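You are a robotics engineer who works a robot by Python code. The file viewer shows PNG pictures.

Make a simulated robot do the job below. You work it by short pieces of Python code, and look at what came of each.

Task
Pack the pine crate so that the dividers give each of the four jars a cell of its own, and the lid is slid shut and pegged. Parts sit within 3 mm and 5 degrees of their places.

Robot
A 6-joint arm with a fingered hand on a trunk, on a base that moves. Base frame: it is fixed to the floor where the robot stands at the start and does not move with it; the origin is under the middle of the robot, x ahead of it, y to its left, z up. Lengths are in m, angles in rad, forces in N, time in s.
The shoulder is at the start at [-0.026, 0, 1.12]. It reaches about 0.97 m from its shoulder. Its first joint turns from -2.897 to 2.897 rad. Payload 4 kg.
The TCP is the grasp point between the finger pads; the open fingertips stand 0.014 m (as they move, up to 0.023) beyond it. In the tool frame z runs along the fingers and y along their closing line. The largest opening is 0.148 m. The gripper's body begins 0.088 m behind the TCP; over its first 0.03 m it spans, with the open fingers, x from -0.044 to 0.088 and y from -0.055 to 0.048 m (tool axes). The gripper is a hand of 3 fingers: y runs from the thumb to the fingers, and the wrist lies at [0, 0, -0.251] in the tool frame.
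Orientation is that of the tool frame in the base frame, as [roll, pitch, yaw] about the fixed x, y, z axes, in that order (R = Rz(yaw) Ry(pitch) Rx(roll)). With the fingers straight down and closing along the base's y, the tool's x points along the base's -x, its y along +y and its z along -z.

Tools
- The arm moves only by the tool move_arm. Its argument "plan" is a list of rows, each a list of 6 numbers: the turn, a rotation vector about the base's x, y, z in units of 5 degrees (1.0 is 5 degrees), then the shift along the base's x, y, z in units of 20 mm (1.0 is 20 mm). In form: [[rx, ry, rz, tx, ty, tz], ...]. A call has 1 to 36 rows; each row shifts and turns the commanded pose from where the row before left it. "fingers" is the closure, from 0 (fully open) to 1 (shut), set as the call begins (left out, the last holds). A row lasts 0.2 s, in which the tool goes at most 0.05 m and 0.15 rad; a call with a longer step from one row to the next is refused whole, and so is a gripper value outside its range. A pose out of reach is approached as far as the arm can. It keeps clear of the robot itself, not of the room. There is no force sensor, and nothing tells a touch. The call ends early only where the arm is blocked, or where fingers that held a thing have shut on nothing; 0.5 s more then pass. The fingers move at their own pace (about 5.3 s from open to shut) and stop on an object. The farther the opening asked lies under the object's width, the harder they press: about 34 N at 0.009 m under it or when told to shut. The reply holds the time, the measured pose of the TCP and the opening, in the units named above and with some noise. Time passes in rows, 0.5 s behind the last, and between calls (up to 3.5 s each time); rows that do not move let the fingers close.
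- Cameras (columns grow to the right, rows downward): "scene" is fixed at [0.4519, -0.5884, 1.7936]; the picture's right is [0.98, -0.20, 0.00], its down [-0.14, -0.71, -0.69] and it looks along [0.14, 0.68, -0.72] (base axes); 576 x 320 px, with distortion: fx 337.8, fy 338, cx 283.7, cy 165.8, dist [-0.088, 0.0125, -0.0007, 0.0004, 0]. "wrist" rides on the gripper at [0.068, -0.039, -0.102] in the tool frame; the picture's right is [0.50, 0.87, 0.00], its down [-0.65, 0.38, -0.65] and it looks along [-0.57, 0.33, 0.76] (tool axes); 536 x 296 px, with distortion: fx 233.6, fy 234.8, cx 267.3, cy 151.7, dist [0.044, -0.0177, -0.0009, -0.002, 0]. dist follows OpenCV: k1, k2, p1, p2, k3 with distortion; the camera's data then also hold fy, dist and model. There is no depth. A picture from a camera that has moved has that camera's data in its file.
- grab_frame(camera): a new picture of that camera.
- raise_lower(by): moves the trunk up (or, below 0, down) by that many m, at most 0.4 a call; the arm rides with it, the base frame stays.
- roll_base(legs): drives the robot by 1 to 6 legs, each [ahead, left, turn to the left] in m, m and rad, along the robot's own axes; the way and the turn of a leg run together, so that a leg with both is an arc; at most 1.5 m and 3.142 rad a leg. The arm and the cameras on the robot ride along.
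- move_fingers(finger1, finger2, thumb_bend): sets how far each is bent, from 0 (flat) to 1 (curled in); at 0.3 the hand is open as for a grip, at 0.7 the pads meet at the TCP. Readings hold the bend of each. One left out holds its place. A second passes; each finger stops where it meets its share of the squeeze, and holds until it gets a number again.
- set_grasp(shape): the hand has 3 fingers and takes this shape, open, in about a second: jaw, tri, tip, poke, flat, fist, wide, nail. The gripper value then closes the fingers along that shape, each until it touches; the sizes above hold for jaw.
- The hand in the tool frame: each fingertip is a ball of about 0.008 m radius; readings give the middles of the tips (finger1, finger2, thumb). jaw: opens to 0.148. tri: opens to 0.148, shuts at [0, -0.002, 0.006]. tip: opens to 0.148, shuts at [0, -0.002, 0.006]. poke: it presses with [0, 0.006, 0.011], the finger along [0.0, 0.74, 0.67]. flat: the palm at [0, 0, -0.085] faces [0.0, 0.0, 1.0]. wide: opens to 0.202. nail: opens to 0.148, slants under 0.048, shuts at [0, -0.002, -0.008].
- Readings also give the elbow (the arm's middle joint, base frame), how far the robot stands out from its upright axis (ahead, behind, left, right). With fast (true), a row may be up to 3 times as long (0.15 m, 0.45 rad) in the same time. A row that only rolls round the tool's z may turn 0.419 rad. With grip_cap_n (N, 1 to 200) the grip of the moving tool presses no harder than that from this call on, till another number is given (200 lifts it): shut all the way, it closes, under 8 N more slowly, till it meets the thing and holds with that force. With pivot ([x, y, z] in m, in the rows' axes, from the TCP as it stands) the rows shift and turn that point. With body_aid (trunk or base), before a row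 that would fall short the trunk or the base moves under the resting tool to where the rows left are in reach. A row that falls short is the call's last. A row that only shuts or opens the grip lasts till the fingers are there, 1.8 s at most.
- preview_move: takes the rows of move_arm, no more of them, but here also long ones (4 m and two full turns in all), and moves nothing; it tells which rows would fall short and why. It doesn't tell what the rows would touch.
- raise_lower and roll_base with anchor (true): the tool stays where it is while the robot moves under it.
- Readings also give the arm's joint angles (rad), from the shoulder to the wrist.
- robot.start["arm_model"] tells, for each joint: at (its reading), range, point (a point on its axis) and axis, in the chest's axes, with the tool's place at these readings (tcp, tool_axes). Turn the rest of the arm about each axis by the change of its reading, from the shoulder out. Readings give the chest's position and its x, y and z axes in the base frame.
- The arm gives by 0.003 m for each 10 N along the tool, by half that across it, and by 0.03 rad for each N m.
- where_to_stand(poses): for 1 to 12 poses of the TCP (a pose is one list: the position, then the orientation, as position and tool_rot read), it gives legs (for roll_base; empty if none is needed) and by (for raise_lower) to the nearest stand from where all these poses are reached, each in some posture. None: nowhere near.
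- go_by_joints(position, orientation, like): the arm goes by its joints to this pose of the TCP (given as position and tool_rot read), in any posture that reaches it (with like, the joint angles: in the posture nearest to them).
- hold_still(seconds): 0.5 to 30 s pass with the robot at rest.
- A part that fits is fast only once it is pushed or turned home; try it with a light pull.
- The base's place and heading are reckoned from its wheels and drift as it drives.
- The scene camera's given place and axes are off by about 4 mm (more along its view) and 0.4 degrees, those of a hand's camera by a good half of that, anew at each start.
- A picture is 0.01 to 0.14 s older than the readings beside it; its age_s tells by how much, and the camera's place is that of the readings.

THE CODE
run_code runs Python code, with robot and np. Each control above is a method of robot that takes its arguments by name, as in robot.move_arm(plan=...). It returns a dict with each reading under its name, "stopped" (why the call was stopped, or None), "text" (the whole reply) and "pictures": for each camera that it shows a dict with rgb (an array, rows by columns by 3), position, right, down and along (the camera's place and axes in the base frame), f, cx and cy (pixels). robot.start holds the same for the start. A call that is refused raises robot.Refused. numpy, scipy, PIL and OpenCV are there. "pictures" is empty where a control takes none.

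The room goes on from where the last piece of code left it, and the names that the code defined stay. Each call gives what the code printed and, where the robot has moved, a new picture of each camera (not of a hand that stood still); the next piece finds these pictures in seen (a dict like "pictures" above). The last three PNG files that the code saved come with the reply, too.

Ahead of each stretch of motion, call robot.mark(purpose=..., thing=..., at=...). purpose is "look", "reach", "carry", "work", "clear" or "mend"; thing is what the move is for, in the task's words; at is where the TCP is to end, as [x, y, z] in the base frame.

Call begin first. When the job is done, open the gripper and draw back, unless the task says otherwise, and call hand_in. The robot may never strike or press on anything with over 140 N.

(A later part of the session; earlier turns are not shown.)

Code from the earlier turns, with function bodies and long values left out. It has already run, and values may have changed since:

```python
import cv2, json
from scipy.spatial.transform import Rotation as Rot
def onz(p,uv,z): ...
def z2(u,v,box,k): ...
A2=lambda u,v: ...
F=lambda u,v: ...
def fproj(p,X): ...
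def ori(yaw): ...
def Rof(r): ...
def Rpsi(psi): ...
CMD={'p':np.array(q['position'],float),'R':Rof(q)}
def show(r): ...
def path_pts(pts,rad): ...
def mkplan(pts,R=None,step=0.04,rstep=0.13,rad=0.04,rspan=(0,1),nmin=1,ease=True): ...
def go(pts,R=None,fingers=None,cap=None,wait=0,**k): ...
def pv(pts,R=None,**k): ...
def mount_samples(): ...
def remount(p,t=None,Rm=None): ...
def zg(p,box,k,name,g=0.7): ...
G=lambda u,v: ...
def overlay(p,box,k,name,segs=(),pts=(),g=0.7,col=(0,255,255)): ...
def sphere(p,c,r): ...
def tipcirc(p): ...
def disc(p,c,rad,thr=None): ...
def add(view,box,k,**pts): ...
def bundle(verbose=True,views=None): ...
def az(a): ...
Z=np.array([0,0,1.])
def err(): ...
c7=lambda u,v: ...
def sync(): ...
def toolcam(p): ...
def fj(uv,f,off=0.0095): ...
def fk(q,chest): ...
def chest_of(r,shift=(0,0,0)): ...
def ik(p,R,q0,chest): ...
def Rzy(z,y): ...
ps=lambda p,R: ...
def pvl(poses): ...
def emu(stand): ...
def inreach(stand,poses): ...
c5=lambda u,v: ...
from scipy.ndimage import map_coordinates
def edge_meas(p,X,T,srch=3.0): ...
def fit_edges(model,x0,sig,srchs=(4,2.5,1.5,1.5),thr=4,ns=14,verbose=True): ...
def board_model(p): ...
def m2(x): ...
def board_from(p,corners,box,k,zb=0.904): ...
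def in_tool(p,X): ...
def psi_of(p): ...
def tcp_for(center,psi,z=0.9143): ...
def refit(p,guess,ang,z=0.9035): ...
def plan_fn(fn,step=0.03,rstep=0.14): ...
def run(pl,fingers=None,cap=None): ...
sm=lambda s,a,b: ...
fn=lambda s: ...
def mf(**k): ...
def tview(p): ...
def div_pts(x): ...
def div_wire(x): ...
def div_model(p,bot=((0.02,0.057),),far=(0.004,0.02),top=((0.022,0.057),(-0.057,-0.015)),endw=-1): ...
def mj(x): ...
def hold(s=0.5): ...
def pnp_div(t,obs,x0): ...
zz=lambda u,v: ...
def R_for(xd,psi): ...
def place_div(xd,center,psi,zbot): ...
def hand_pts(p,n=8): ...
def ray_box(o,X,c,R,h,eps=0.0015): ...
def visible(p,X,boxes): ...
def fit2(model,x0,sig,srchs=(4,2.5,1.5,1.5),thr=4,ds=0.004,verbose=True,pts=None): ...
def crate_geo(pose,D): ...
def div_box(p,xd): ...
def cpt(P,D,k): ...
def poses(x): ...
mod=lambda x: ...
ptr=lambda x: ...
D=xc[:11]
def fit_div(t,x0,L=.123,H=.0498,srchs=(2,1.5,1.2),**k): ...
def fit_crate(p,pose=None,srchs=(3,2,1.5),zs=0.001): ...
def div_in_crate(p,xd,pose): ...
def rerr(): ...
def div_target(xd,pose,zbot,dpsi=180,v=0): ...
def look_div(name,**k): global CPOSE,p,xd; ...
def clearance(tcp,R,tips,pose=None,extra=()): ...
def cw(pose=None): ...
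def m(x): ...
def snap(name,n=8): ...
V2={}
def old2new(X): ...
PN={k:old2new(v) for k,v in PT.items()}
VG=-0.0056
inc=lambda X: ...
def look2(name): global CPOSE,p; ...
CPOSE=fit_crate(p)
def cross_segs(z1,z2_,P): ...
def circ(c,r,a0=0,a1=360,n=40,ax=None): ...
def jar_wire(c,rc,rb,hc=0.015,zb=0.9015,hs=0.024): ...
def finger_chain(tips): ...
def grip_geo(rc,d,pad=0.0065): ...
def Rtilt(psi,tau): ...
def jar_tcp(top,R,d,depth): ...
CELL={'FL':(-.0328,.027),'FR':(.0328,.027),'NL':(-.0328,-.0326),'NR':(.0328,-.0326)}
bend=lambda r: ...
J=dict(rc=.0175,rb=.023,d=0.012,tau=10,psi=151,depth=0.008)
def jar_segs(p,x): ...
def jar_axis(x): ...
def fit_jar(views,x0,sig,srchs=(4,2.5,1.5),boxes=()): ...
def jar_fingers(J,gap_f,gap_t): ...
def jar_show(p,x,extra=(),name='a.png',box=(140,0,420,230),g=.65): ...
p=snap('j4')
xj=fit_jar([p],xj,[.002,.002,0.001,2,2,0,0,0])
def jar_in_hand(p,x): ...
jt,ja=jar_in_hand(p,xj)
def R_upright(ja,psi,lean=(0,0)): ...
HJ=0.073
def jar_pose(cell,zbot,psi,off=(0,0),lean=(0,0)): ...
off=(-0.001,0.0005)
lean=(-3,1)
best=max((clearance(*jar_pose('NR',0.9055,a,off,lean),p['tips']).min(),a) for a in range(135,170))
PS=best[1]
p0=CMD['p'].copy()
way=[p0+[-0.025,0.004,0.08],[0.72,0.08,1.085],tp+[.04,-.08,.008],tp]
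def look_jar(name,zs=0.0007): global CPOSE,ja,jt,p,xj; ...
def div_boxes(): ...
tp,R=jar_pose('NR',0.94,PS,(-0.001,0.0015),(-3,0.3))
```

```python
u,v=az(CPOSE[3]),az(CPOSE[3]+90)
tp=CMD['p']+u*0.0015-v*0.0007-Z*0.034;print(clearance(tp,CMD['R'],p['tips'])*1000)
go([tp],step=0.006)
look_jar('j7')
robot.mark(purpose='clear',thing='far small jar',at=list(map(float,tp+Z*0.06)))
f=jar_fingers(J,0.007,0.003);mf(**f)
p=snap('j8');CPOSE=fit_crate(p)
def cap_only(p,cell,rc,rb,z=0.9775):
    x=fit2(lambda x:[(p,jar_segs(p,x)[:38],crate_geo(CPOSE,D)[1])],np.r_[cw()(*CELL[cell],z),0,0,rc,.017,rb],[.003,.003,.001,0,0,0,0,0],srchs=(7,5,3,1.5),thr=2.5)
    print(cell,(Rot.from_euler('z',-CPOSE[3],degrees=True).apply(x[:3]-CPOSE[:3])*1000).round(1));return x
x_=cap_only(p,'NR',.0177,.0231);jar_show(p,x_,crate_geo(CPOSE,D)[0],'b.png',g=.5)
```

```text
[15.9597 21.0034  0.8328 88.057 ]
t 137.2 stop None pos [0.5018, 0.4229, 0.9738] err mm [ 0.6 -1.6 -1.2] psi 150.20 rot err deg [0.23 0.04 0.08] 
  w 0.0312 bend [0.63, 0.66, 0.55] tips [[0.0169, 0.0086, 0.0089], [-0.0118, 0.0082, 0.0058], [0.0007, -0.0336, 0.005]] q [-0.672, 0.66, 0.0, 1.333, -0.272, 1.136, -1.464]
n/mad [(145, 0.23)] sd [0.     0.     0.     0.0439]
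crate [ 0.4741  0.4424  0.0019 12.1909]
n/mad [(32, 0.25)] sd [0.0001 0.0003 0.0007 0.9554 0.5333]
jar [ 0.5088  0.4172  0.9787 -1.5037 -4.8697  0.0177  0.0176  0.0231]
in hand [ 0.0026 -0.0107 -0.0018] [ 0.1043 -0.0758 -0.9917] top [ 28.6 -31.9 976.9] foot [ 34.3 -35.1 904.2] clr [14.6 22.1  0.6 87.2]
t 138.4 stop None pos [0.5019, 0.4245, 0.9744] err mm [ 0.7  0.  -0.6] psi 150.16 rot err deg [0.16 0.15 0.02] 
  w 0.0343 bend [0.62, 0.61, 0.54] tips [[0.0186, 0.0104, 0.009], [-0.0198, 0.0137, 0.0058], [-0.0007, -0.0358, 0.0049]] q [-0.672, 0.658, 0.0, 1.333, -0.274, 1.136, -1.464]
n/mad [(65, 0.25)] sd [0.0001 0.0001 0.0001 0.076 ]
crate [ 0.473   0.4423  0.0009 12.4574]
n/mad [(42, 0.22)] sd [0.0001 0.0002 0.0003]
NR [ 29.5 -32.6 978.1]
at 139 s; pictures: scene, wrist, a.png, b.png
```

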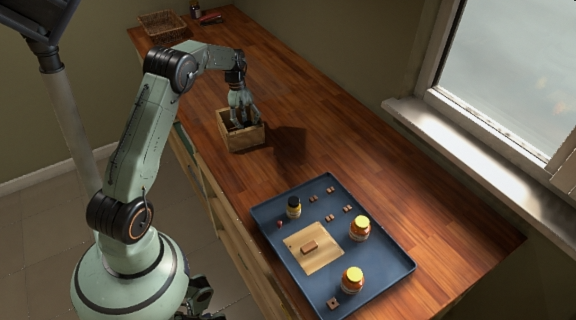

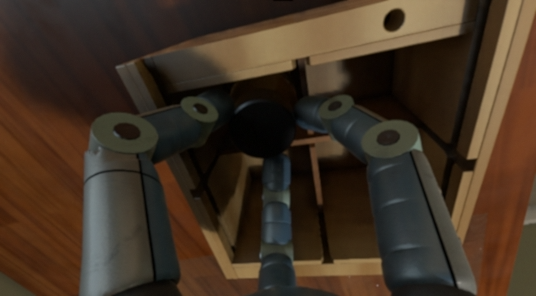

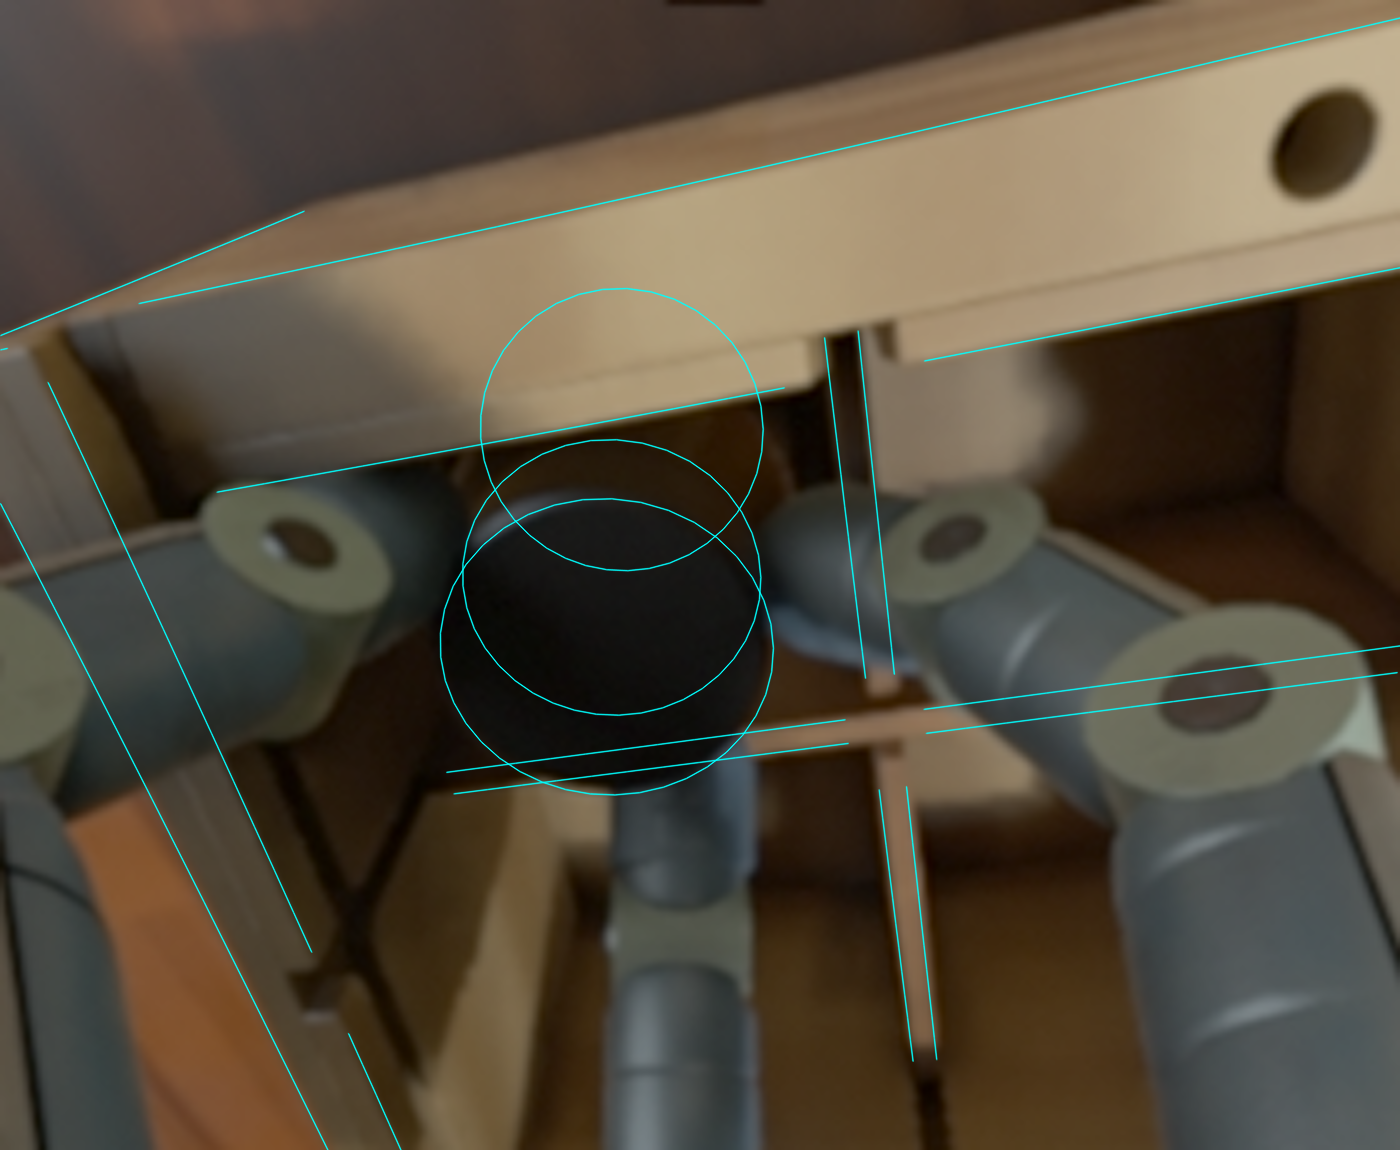

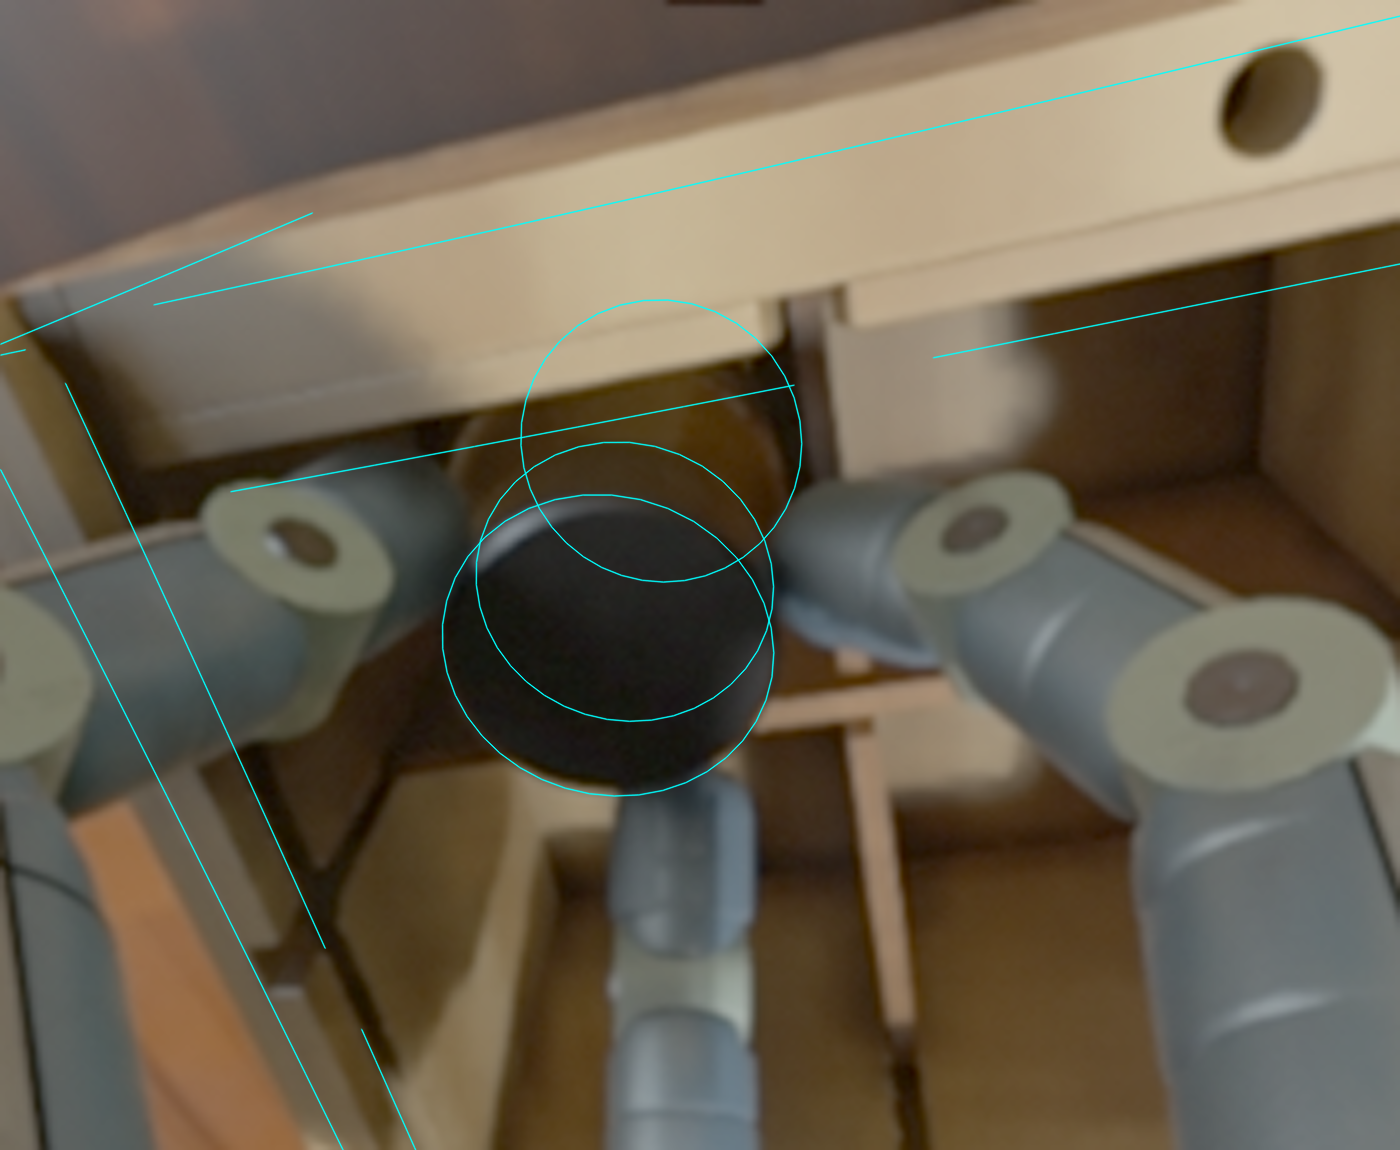

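```python
CPOSE[:3]+=u*0.004-v*0.0035
CPOSE=fit_crate(p,srchs=(8,5,3,2,1.5));x_=cap_only(p,'NR',.0177,.0231);print(clearance(CMD['p'],CMD['R'],p['tips'])*1000)
p0=CMD['p'].copy()
go([p0+az(PS+180)*0.002+Z*0.006,p0+az(PS+180)*0.002+Z*0.06],step=0.015,rad=0.002)
p=snap('j9');CPOSE=fit_crate(p,srchs=(6,4,2,1.5));x_=cap_only(p,'NR',.0177,.0231);jar_show(p,x_,crate_geo(CPOSE,D)[0]+cross_segs(.954,.954,cw()),'a.png',g=.55)
```

```text
n/mad [(179, 0.26)] sd [0.     0.     0.     0.0365]
crate [ 0.4781  0.4399  0.001  12.4182]
n/mad [(16, 0.41)] sd [0.0004 0.0003 0.0007]
NR [ 33.6 -36.6 982.6]
[17.8584 12.6093  2.5543 87.9636]
t 140.2 stop None pos [0.5035, 0.4223, 1.0362] err mm [ 0.6 -1.2  1.2] psi 150.26 rot err deg [ 0.2  -0.01  0.14] 
  w 0.035 bend [0.61, 0.61, 0.56] tips [[0.021, 0.0116, 0.0059], [-0.0214, 0.0122, 0.006], [0.0005, -0.0334, 0.0056]] q [-0.677, 0.593, 0.0, 1.269, -0.26, 1.264, -1.494]
n/mad [(178, 0.2)] sd [0.0001 0.     0.0001 0.0475]
crate [ 0.4789  0.44    0.0006 12.3609]
n/mad [(41, 0.29)] sd [0.0001 0.0003 0.0007]
NR [ 29.8 -38.1 990.3]
at 140 s; pictures: scene, wrist, a.png
```

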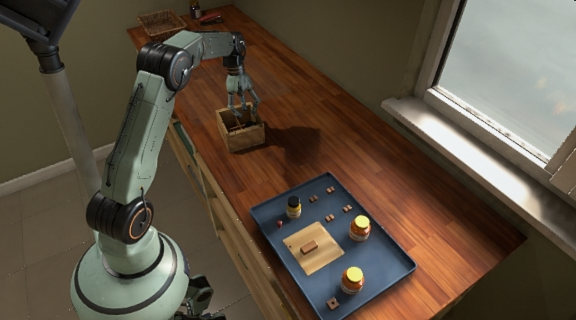

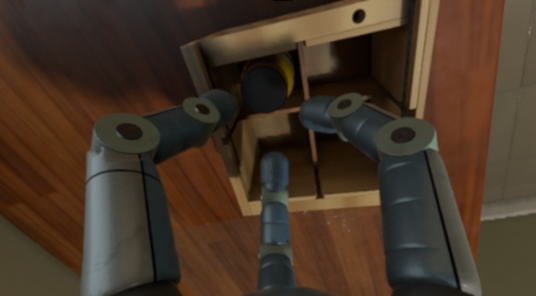

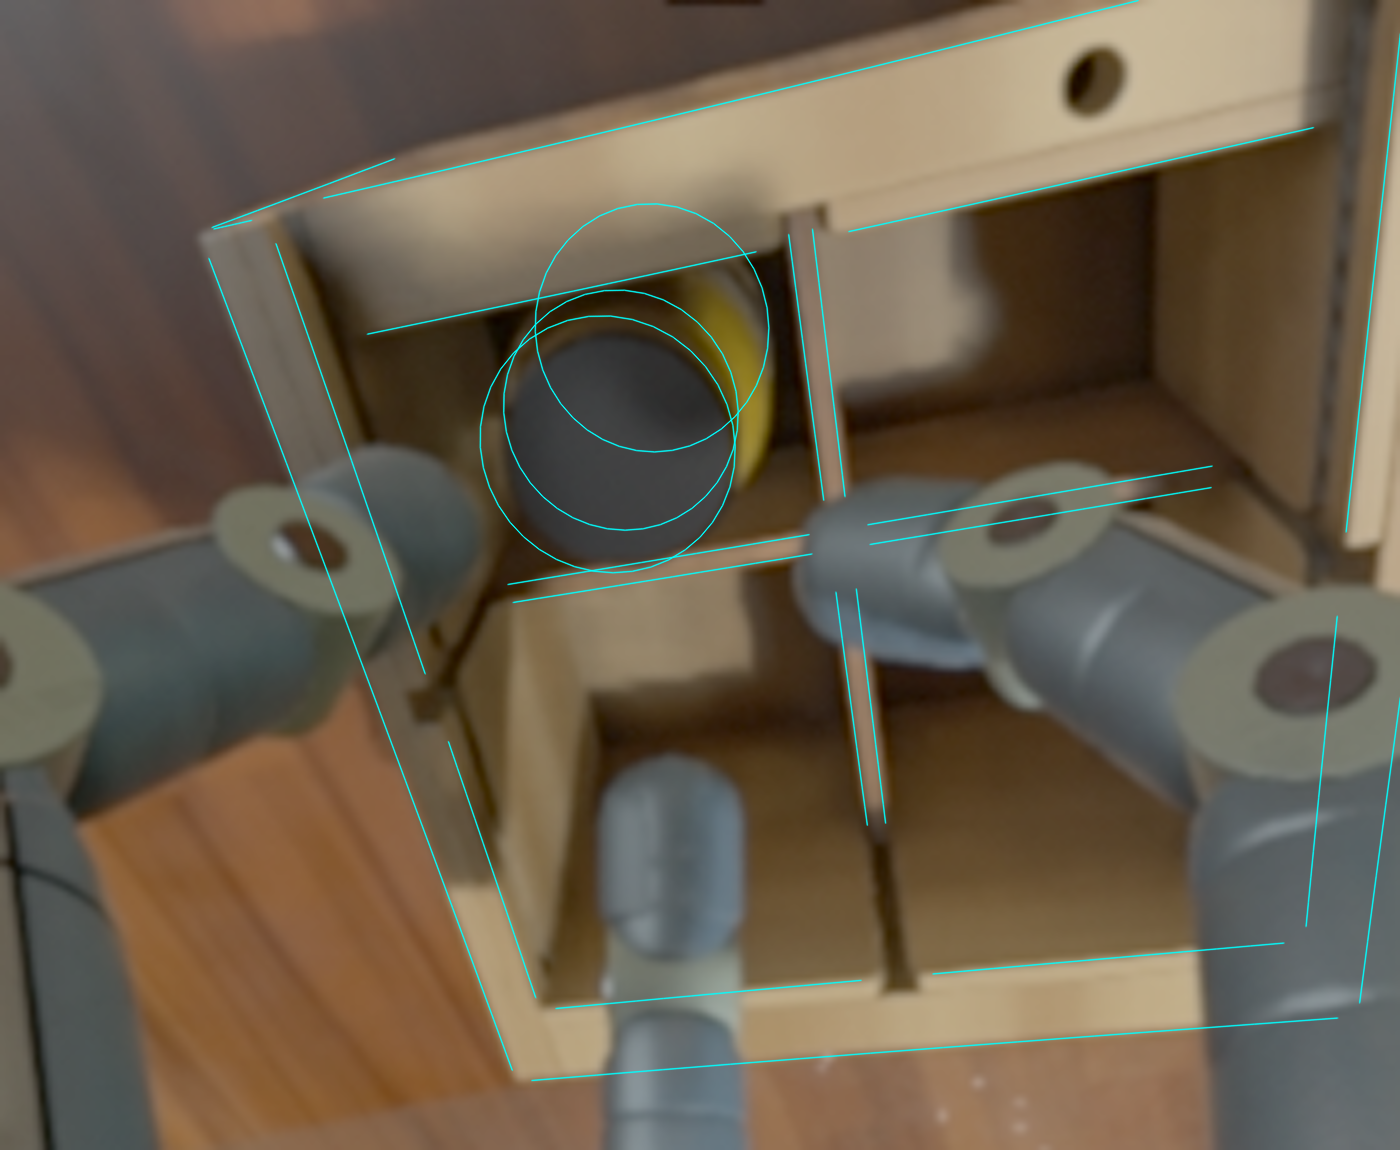

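```python
def cap_fit(p,uv,rc,rb,z=0.978,name=''):
    x=fit2(lambda x:[(p,jar_segs(p,x)[:20]+jar_segs(p,x)[27:38],crate_geo(CPOSE,D)[1])],np.r_[onz(p,uv,z),0,0,rc,.017,rb],[.002,.002,.001,0,0,0,0,0],srchs=(2.5,1.5,1.2),thr=2.5)
    print(name,(Rot.from_euler('z',-CPOSE[3],degrees=True).apply(x[:3]-CPOSE[:3])*1000).round(1));return x
x_=cap_fit(p,z2(622,455,(140,0),5),.0177,.0231);jar_show(p,x_,[],'b.png',(210,30,330,140),g=.55)
J=dict(rc=.0177,rb=.0231,d=0.012,tau=9,psi=60,depth=0.008)
top=np.r_[PN['s1'][:2],0.975];R=Rtilt(J['psi'],J['tau']);g=jar_tcp(top,R,J['d'],J['depth'])
robot.mark(purpose='reach',thing='near small jar',at=list(map(float,g)))
go([[0.57,0.2,1.04],g+Z*0.033],R,step=0.04,rspan=(0,0.9))
p=snap('k0');xj=fit_jar([p],np.r_[top,0,0,.0177,.0176,.0231],[.002,.002,0.0005,0,0,0,0,0]);jar_show(p,xj)
```

```text
n/mad [(49, 0.21)] sd [0.0001 0.0002 0.0006]
 [ 30.8 -33.6 978.2]
t 143.9 stop None pos [0.614, 0.0381, 1.0048] err mm [ 2.2 -1.3  0.8] psi 60.06 rot err deg [ 0.17 -0.1   0.06] 
  w 0.035 bend [0.61, 0.61, 0.56] tips [[0.021, 0.0116, 0.0059], [-0.0214, 0.0122, 0.006], [0.0, -0.0336, 0.0052]] q [0.112, 0.323, 0.0, 1.787, -0.112, 1.005, -0.742]
n/mad [(82, 0.27)] sd [0.0001 0.0001 0.0003]
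jar [0.6058 0.0282 0.9746 0.     0.     0.0177 0.0176 0.0231]
at 144 s; pictures: scene, wrist, b.png, a.png
```

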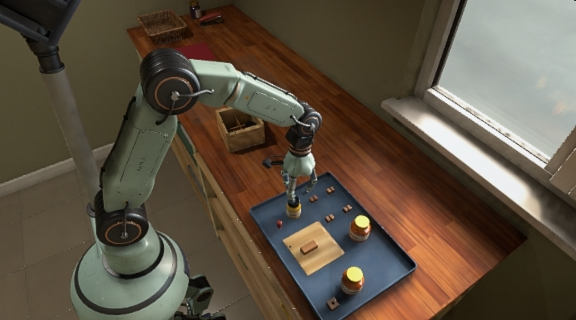

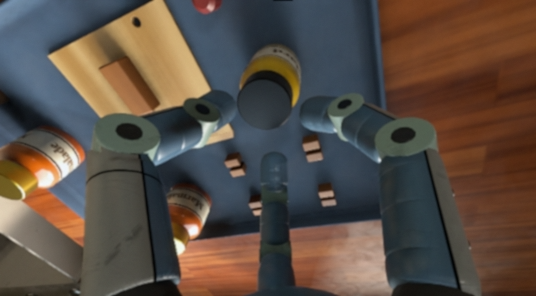

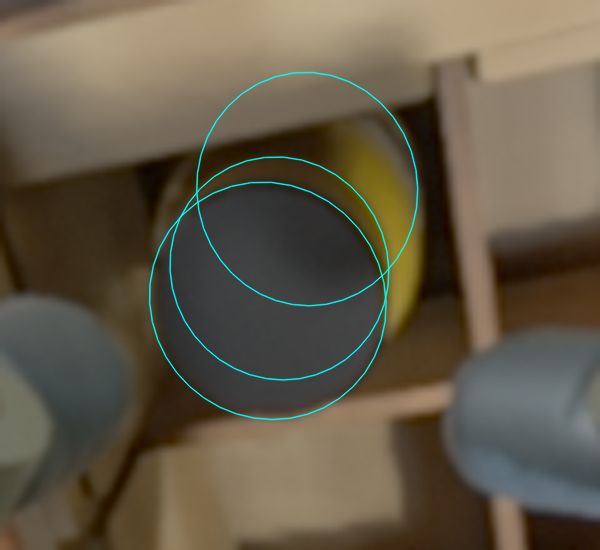

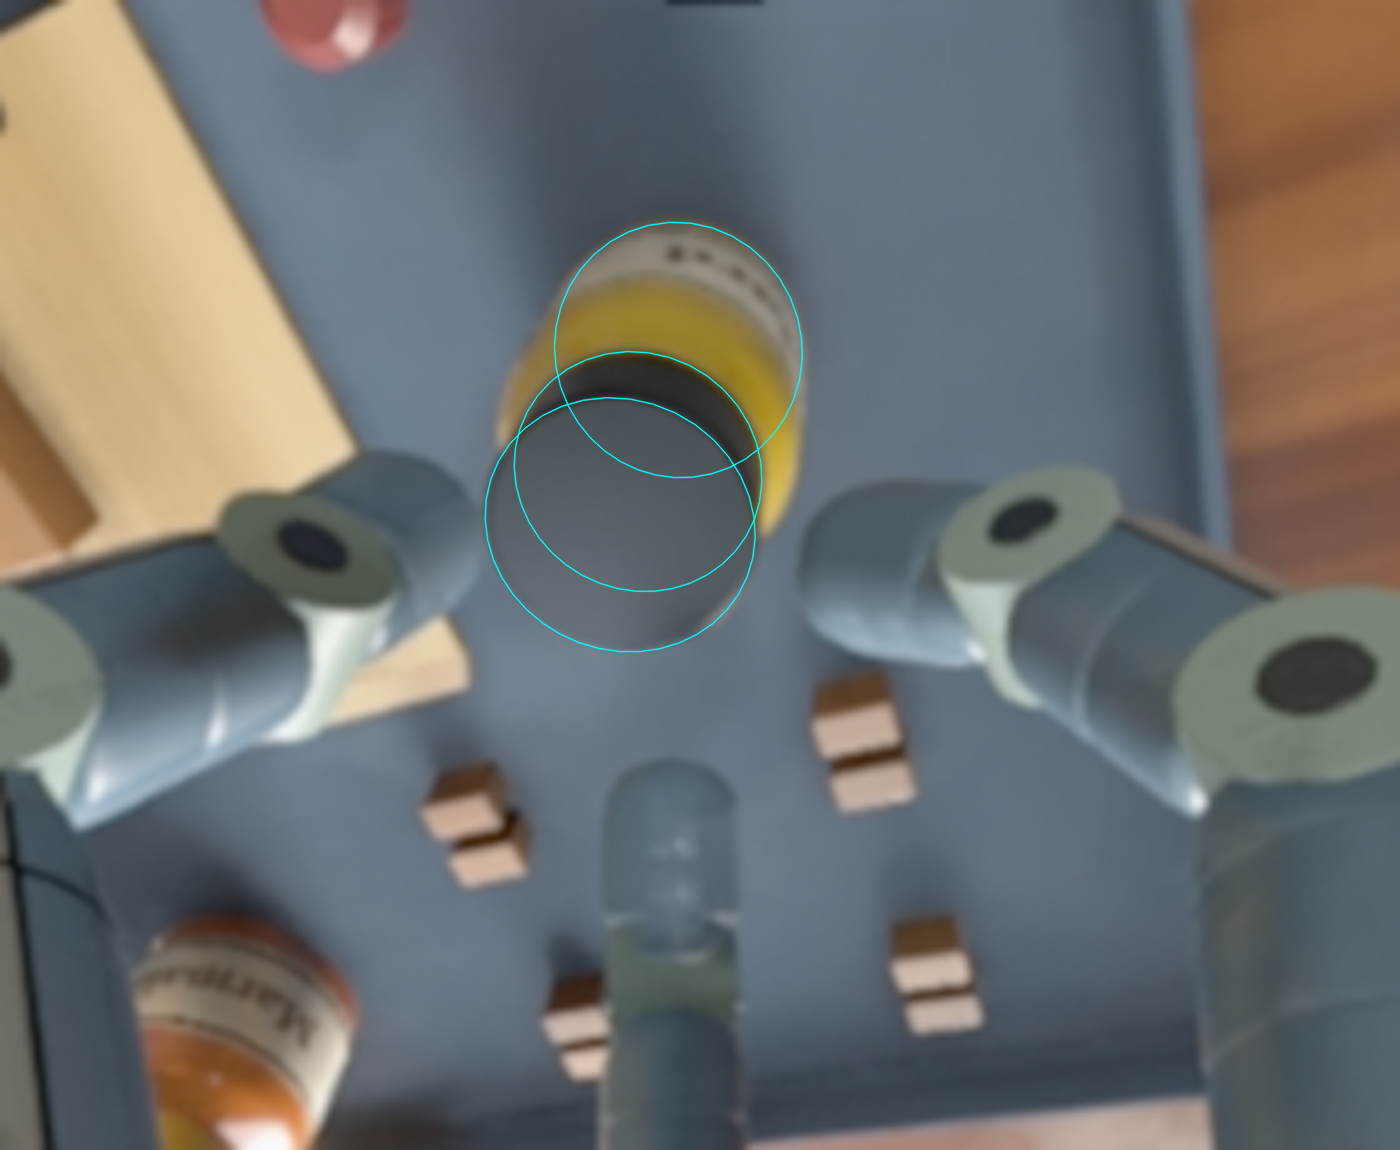

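```python
mf(**jar_fingers(J,0.0055,0.006))
top=xj[:3].copy();g=jar_tcp(top,R,J['d'],J['depth'])
go([g+Z*0.022,g],step=0.008,rad=0.005)
p=snap('k1');xj=fit_jar([p],xj,[.002,.002,0.0005,0,0,0,0,0]);e=in_tool(p,xj[:3])-R.inv().apply(top-g);print('off',e*1000)
if np.abs(e[:2]).max()>0.0008: go([CMD['p']+R.apply([e[0],e[1],0])])
mf(**jar_fingers(J,-0.003,-0.003));hold(0.5)
robot.mark(purpose='carry',thing='near small jar',at=list(map(float,cw()(*CELL['NL'],0.975))))
dp=Z*0.02;go([CMD['p']+dp],step=0.007)
p=snap('k2');x_=xj.copy();x_[:3]+=dp;xj=fit_jar([p],x_,[.002,.002,0.001,3,3,0,0,0],srchs=(6,4,2.5,1.5));jt,ja=jar_in_hand(p,xj);print(jt,ja);jar_show(p,xj)
```

```text
t 144.8 stop None pos [0.6142, 0.0382, 1.0045] err mm [ 2.4 -1.2  0.5] psi 60.17 rot err deg [ 0.17 -0.1   0.17] 
  w 0.0426 bend [0.62, 0.62, 0.51] tips [[0.0195, 0.011, 0.0052], [-0.0208, 0.0113, 0.0059], [0.0, -0.043, 0.0062]] q [0.11, 0.323, 0.0, 1.785, -0.113, 1.005, -0.74]
t 146.6 stop None pos [0.6129, 0.0385, 0.9716] err mm [ 0.7 -0.8  0.9] psi 60.17 rot err deg [ 0.07 -0.04  0.17] 
  w 0.0426 bend [0.62, 0.62, 0.51] tips [[0.0195, 0.011, 0.0052], [-0.0208, 0.0113, 0.0059], [0.0, -0.043, 0.0062]] q [0.108, 0.374, 0.0, 1.819, -0.12, 0.925, -0.728]
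n/mad [(90, 0.26)] sd [0.0001 0.0001 0.0002]
jar [0.6071 0.0282 0.9751 0.     0.     0.0177 0.0176 0.0231]
off [-1.1067  0.5671 -0.6101]
t 147.1 stop None pos [0.6139, 0.0384, 0.9705] err mm [ 0.5 -0.8 -0.1] psi 60.17 rot err deg [ 0.07 -0.04  0.17] 
  w 0.0426 bend [0.62, 0.62, 0.51] tips [[0.0195, 0.011, 0.0052], [-0.0208, 0.0113, 0.0059], [0.0, -0.043, 0.0062]] q [0.11, 0.375, 0.0, 1.815, -0.119, 0.925, -0.73]
t 148.2 stop None pos [0.614, 0.0386, 0.9707] err mm [ 0.6 -0.6  0.1] psi 60.16 rot err deg [ 0.14 -0.15  0.17] 
  w 0.0306 bend [0.65, 0.65, 0.56] tips [[0.0141, 0.0099, 0.0071], [-0.0139, 0.0078, 0.0071], [-0.0001, -0.0344, 0.0065]] q [0.11, 0.375, 0.0, 1.815, -0.119, 0.925, -0.73]
t 148.7 stop None pos [0.6141, 0.0385, 0.9707] err mm [ 0.7 -0.7  0.1] psi 60.05 rot err deg [ 0.14 -0.15  0.06] 
  w 0.0302 bend [0.65, 0.65, 0.56] tips [[0.0141, 0.0099, 0.0071], [-0.0141, 0.0083, 0.0074], [-0.0008, -0.0341, 0.0067]] q [0.11, 0.375, 0.0, 1.815, -0.119, 0.923, -0.73]
t 149.8 stop None pos [0.6139, 0.0392, 0.991] err mm [ 0.5 -0.   0.4] psi 60.05 rot err deg [ 0.14 -0.15  0.06] 
  w 0.0302 bend [0.65, 0.65, 0.56] tips [[0.0144, 0.0089, 0.0074], [-0.0141, 0.0083, 0.0074], [-0.0008, -0.0341, 0.0067]] q [0.112, 0.347, 0.0, 1.796, -0.115, 0.972, -0.737]
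n/mad [(81, 0.47)] sd [0.0002 0.0002 0.0003 0.2259 0.2158]
jar [ 0.6085  0.0294  0.9947 -2.4369 -1.3139  0.0177  0.0176  0.0231]
[-0.0006 -0.0115 -0.0023] [ 0.0411 -0.1312 -0.9905]
at 150 s; pictures: scene, wrist, a.png
```

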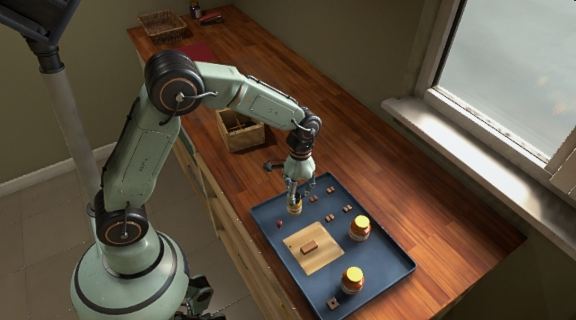

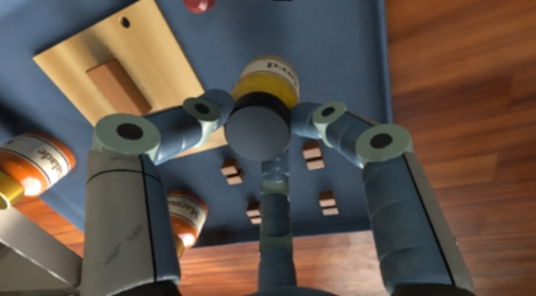

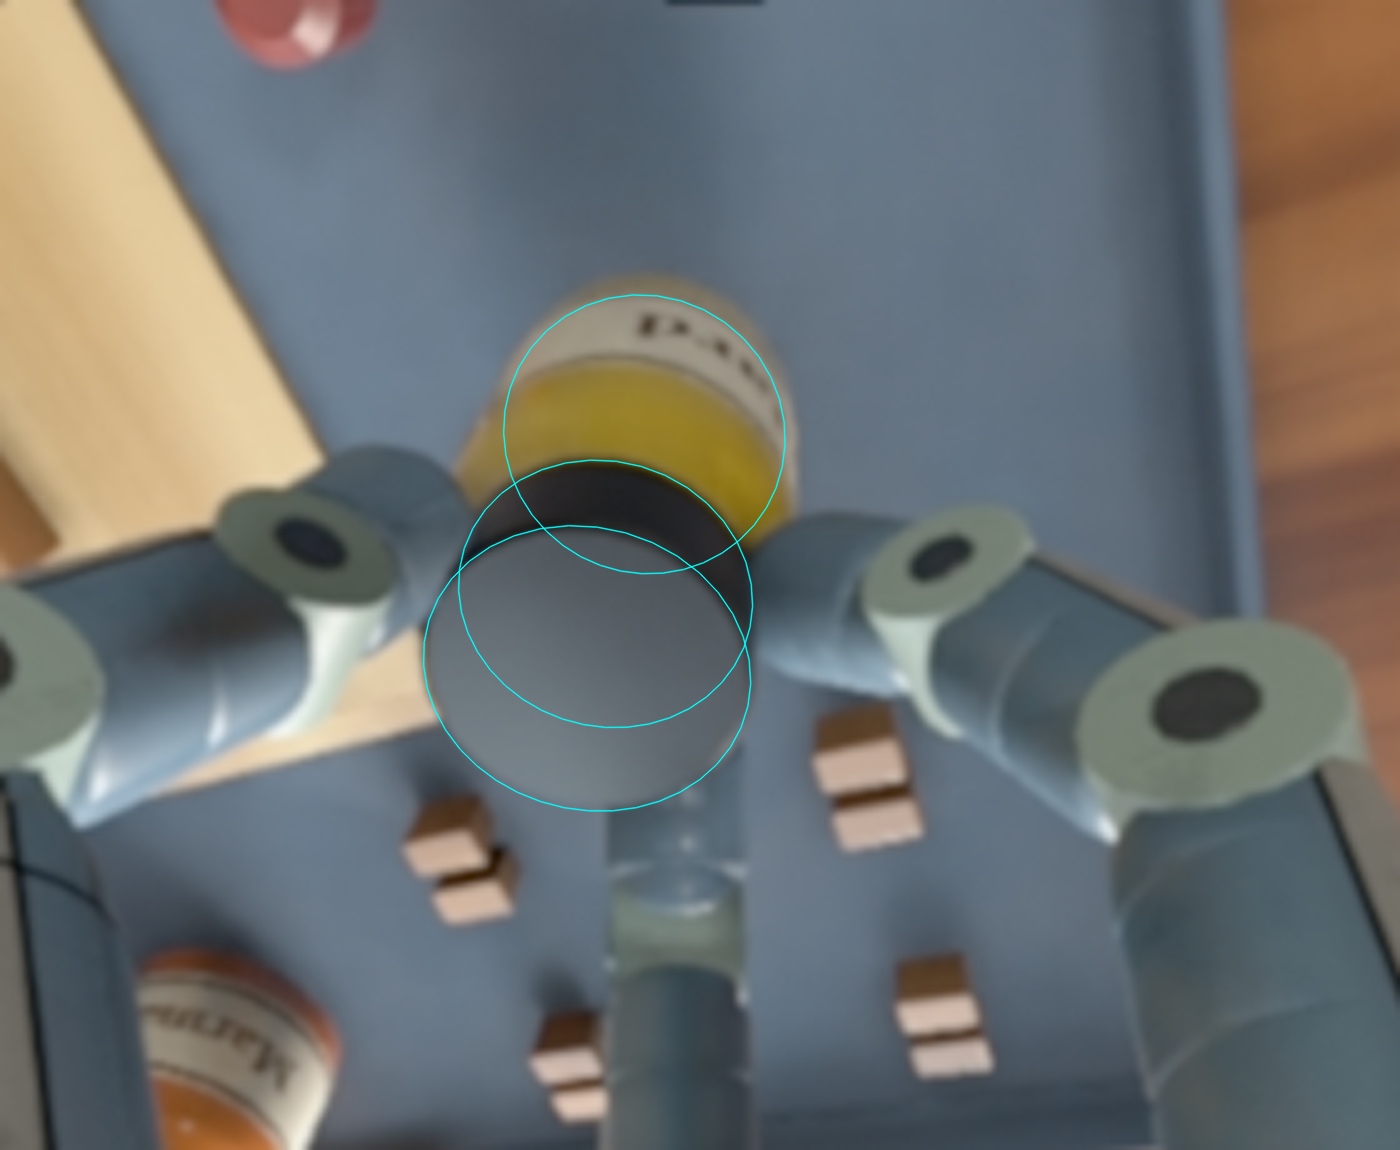

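```python
LAB={'h':(0.064,0.037)}
def jar_segs(p,x,lab=None):
    lab=LAB['h'] if lab is None else lab
    c=x[:3];Rj=Rot.from_rotvec(np.radians([x[3],x[4],0])).as_matrix();rc,hc,rb=x[5:8];o=Rj.T@(p['position']-c);a=np.degrees(np.arctan2(o[1],o[0]));dh=np.hypot(o[0],o[1]);S=[]
    W=lambda r,t,h:c+Rj@(az(t)*r-Z*h)
    def arc(r,h,ts):
        for t in ts: m=W(r,a+t,h);tg=Rj@az(a+t+90)*0.0005;S.append((m-tg,m+tg))
    arc(rc-0.0003,0.0003,range(85,280,10));arc(rc-0.0003,0.0003,range(-60,61,20));arc(rc,hc,range(-60,61,12));arc(rb,lab[0],range(-36,37,12));arc(rb,lab[1],range(-48,49,12))
    t=np.degrees(np.arccos(min(.99,rb/dh)))
    for s in(-1,1): S.append((W(rb,a+s*t,0.03),W(rb,a+s*t,0.064)))
    return S
k1=V2['k1'];xs=np.r_[0.6071,0.0282,0.9751,0,0,.0177,.0176,.0231]
def prof(p,x):
    o=p['position']-x[:3];e=az(np.degrees(np.arctan2(o[1],o[0]))-25);hs=np.arange(0.028,0.08,0.002);uv=fproj(p,x[:3]+e*x[7]-Z*hs[:,None])
    return [(int(round(h*1000)),int(map_coordinates(p['f32'][...,2],[[b],[a]],order=1)[0])) for h,(a,b) in zip(hs,uv)]
print(prof(k1,xs))
LAB['h']=fit2(lambda l:[(k1,jar_segs(k1,xs,l),())],[.064,.037],[.003,.003],srchs=(2,1.5));print(LAB)
x_=xj.copy();x_[3:5]=0;xj=fit_jar([p],x_,[.002,.002,0.001,3,3,0,0,0],srchs=(2.5,1.5,1.2));jt,ja=jar_in_hand(p,xj);print(jt,ja);jar_show(p,xj,box=(200,30,330,180))
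```

```text
[(28, 31), (30, 42), (32, 54), (34, 63), (36, 78), (38, 90), (40, 93), (42, 91), (44, 81), (46, 63), (48, 48), (50, 52), (52, 67), (54, 78), (56, 77), (58, 67), (60, 55), (62, 52), (64, 51), (66, 51), (68, 50), (70, 50), (72, 51), (74, 53), (76, 55), (78, 56)]
n/mad [(92, 0.2)] sd [0.003  0.0003]
{'h': array([0.064 , 0.0358])}
n/mad [(83, 0.17)] sd [0.0001 0.0001 0.0002 0.2238 0.209 ]
jar [ 0.6085  0.0291  0.995  -1.4293  0.5468  0.0177  0.0176  0.0231]
[-0.0008 -0.0117 -0.0026] [ 0.0042 -0.1303 -0.9915]
at 150 s; pictures: a.png
```

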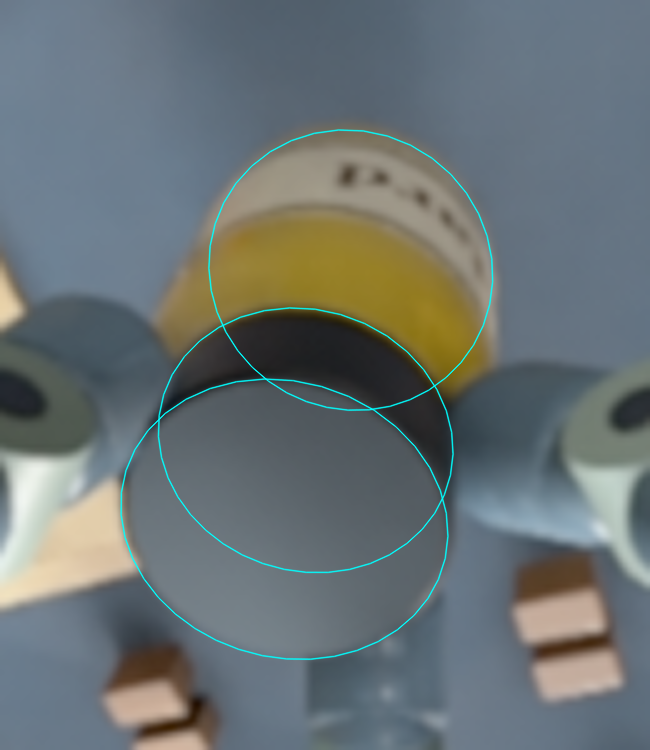

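```python
LAB['h']=(0.059,0.0358)
off=(0.0008,0.0005);lean=(3,0.8)
best=max((clearance(*jar_pose('NL',0.906,a,off,lean),p['tips']).min(),a) for a in range(40,80));print(best)
PS=best[1];tp,R=jar_pose('NL',1.0,PS,off,lean);p0=CMD['p'].copy()
way=[p0+[-0.015,0.05,0.07],tp+[.02,-.08,.008],tp]
go(way,R,step=0.03,rad=0.03,rspan=(0.15,0.9))
look_jar('k3')
```

```text
(np.float64(0.002670008363283396), 47)
t 153.7 stop None pos [0.4676, 0.4111, 1.0676] err mm [ 2.6 -1.2 -1.2] psi 47.49 rot err deg [ 0.44 -0.13  0.27] 
  w 0.0303 bend [0.65, 0.65, 0.56] tips [[0.0144, 0.0089, 0.0074], [-0.0141, 0.0083, 0.0074], [-0.0008, -0.0341, 0.0067]] q [-0.63, 0.552, 0.0, 1.237, -0.03, 1.41, 0.168]
n/mad [(103, 0.17)] sd [0.0001 0.0001 0.0002 0.0749]
crate [ 0.4805  0.4422 -0.0061 12.2467]
n/mad [(96, 0.19)] sd [0.0001 0.0001 0.0002 0.1687 0.15  ]
jar [ 0.458   0.4038  1.0736 -1.7712  2.6812  0.0177  0.0176  0.0231]
in hand [-0.0006 -0.0116 -0.0027] [ 0.0093 -0.1269 -0.9919] top [ -30.1  -32.7 1079.6] foot [ -33.9  -34.2 1006.7] clr [ 72.2  77.6  71.  172.4]
at 154 s; pictures: scene, wrist, a.png
```

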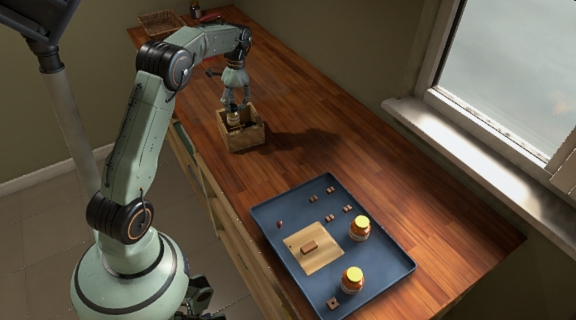

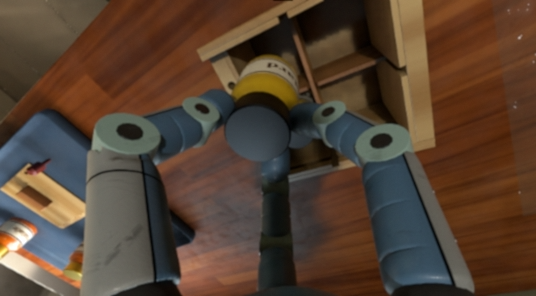

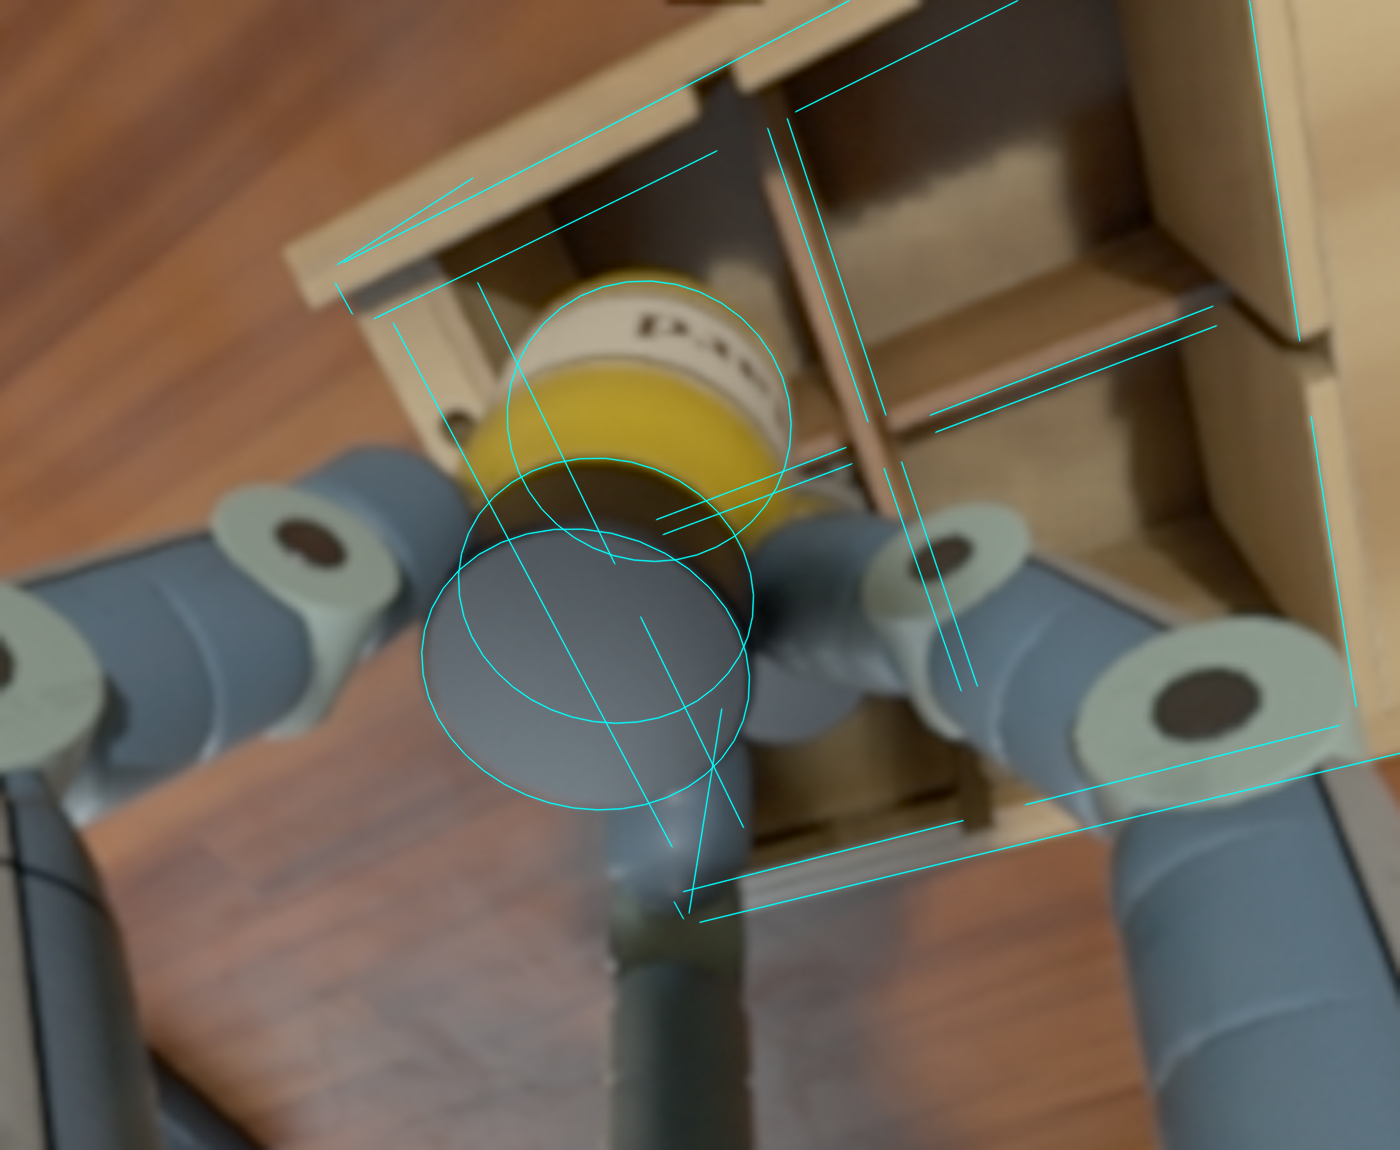

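```python
def fit_crate(p,pose=None,srchs=(2.5,1.5,1.2),zs=0.001,span=0.007):
    pose=np.array(CPOSE if pose is None else pose,float);pose[2]=0.0006
    S,bx,_=crate_geo(pose,D);X=np.concatenate([np.linspace(a,b,max(2,int(np.linalg.norm(b-a)/.004))) for a,b in S]);T=np.concatenate([np.tile(b-a,(max(2,int(np.linalg.norm(b-a)/.004)),1)) for a,b in S])
    k=visible(p,X,bx);X=X[k];T=T[k];g=cv2.GaussianBlur(np.sqrt(p['f32'].mean(2)),(0,0),1.0);gy,gx=np.gradient(g)
    t=fproj(p,X+T*.01)-fproj(p,X);t/=np.linalg.norm(t,axis=1)[:,None]+1e-9;best=(-1,None)
    for dx in np.arange(-span,span+1e-6,.0007):
        for dy in np.arange(-span,span+1e-6,.0007):
            uv=fproj(p,X+[dx,dy,0]);c=[uv[:,1],uv[:,0]];s=np.minimum(np.abs(-map_coordinates(gx,c,order=1)*t[:,1]+map_coordinates(gy,c,order=1)*t[:,0]),0.6).sum()
            if s>best[0]:best=(s,(dx,dy))
    pose[:2]+=best[1]
    x=fit2(lambda x:[(p,)+crate_geo(x,D)[:2]],pose,[.002,.002,zs,.5],srchs=srchs);print('crate',x);return x
CPOSE=np.array([.4789,.44,.0006,12.36]);look_jar('k3')
```

```text
n/mad [(141, 0.2)] sd [0.0001 0.0001 0.0001 0.065 ]
crate [ 0.4754  0.4389  0.0013 12.1819]
n/mad [(95, 0.2)] sd [0.0001 0.0001 0.0002 0.168  0.1504]
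jar [ 0.458   0.4038  1.0736 -1.8079  2.6778  0.0177  0.0176  0.0231]
in hand [-0.0006 -0.0116 -0.0027] [ 0.0098 -0.1264 -0.9919] top [ -24.4  -30.6 1072.3] foot [-28.2 -32.2 999.4] clr [ 69.1  71.3  65.1 165.1]
at 154 s; pictures: a.png
```

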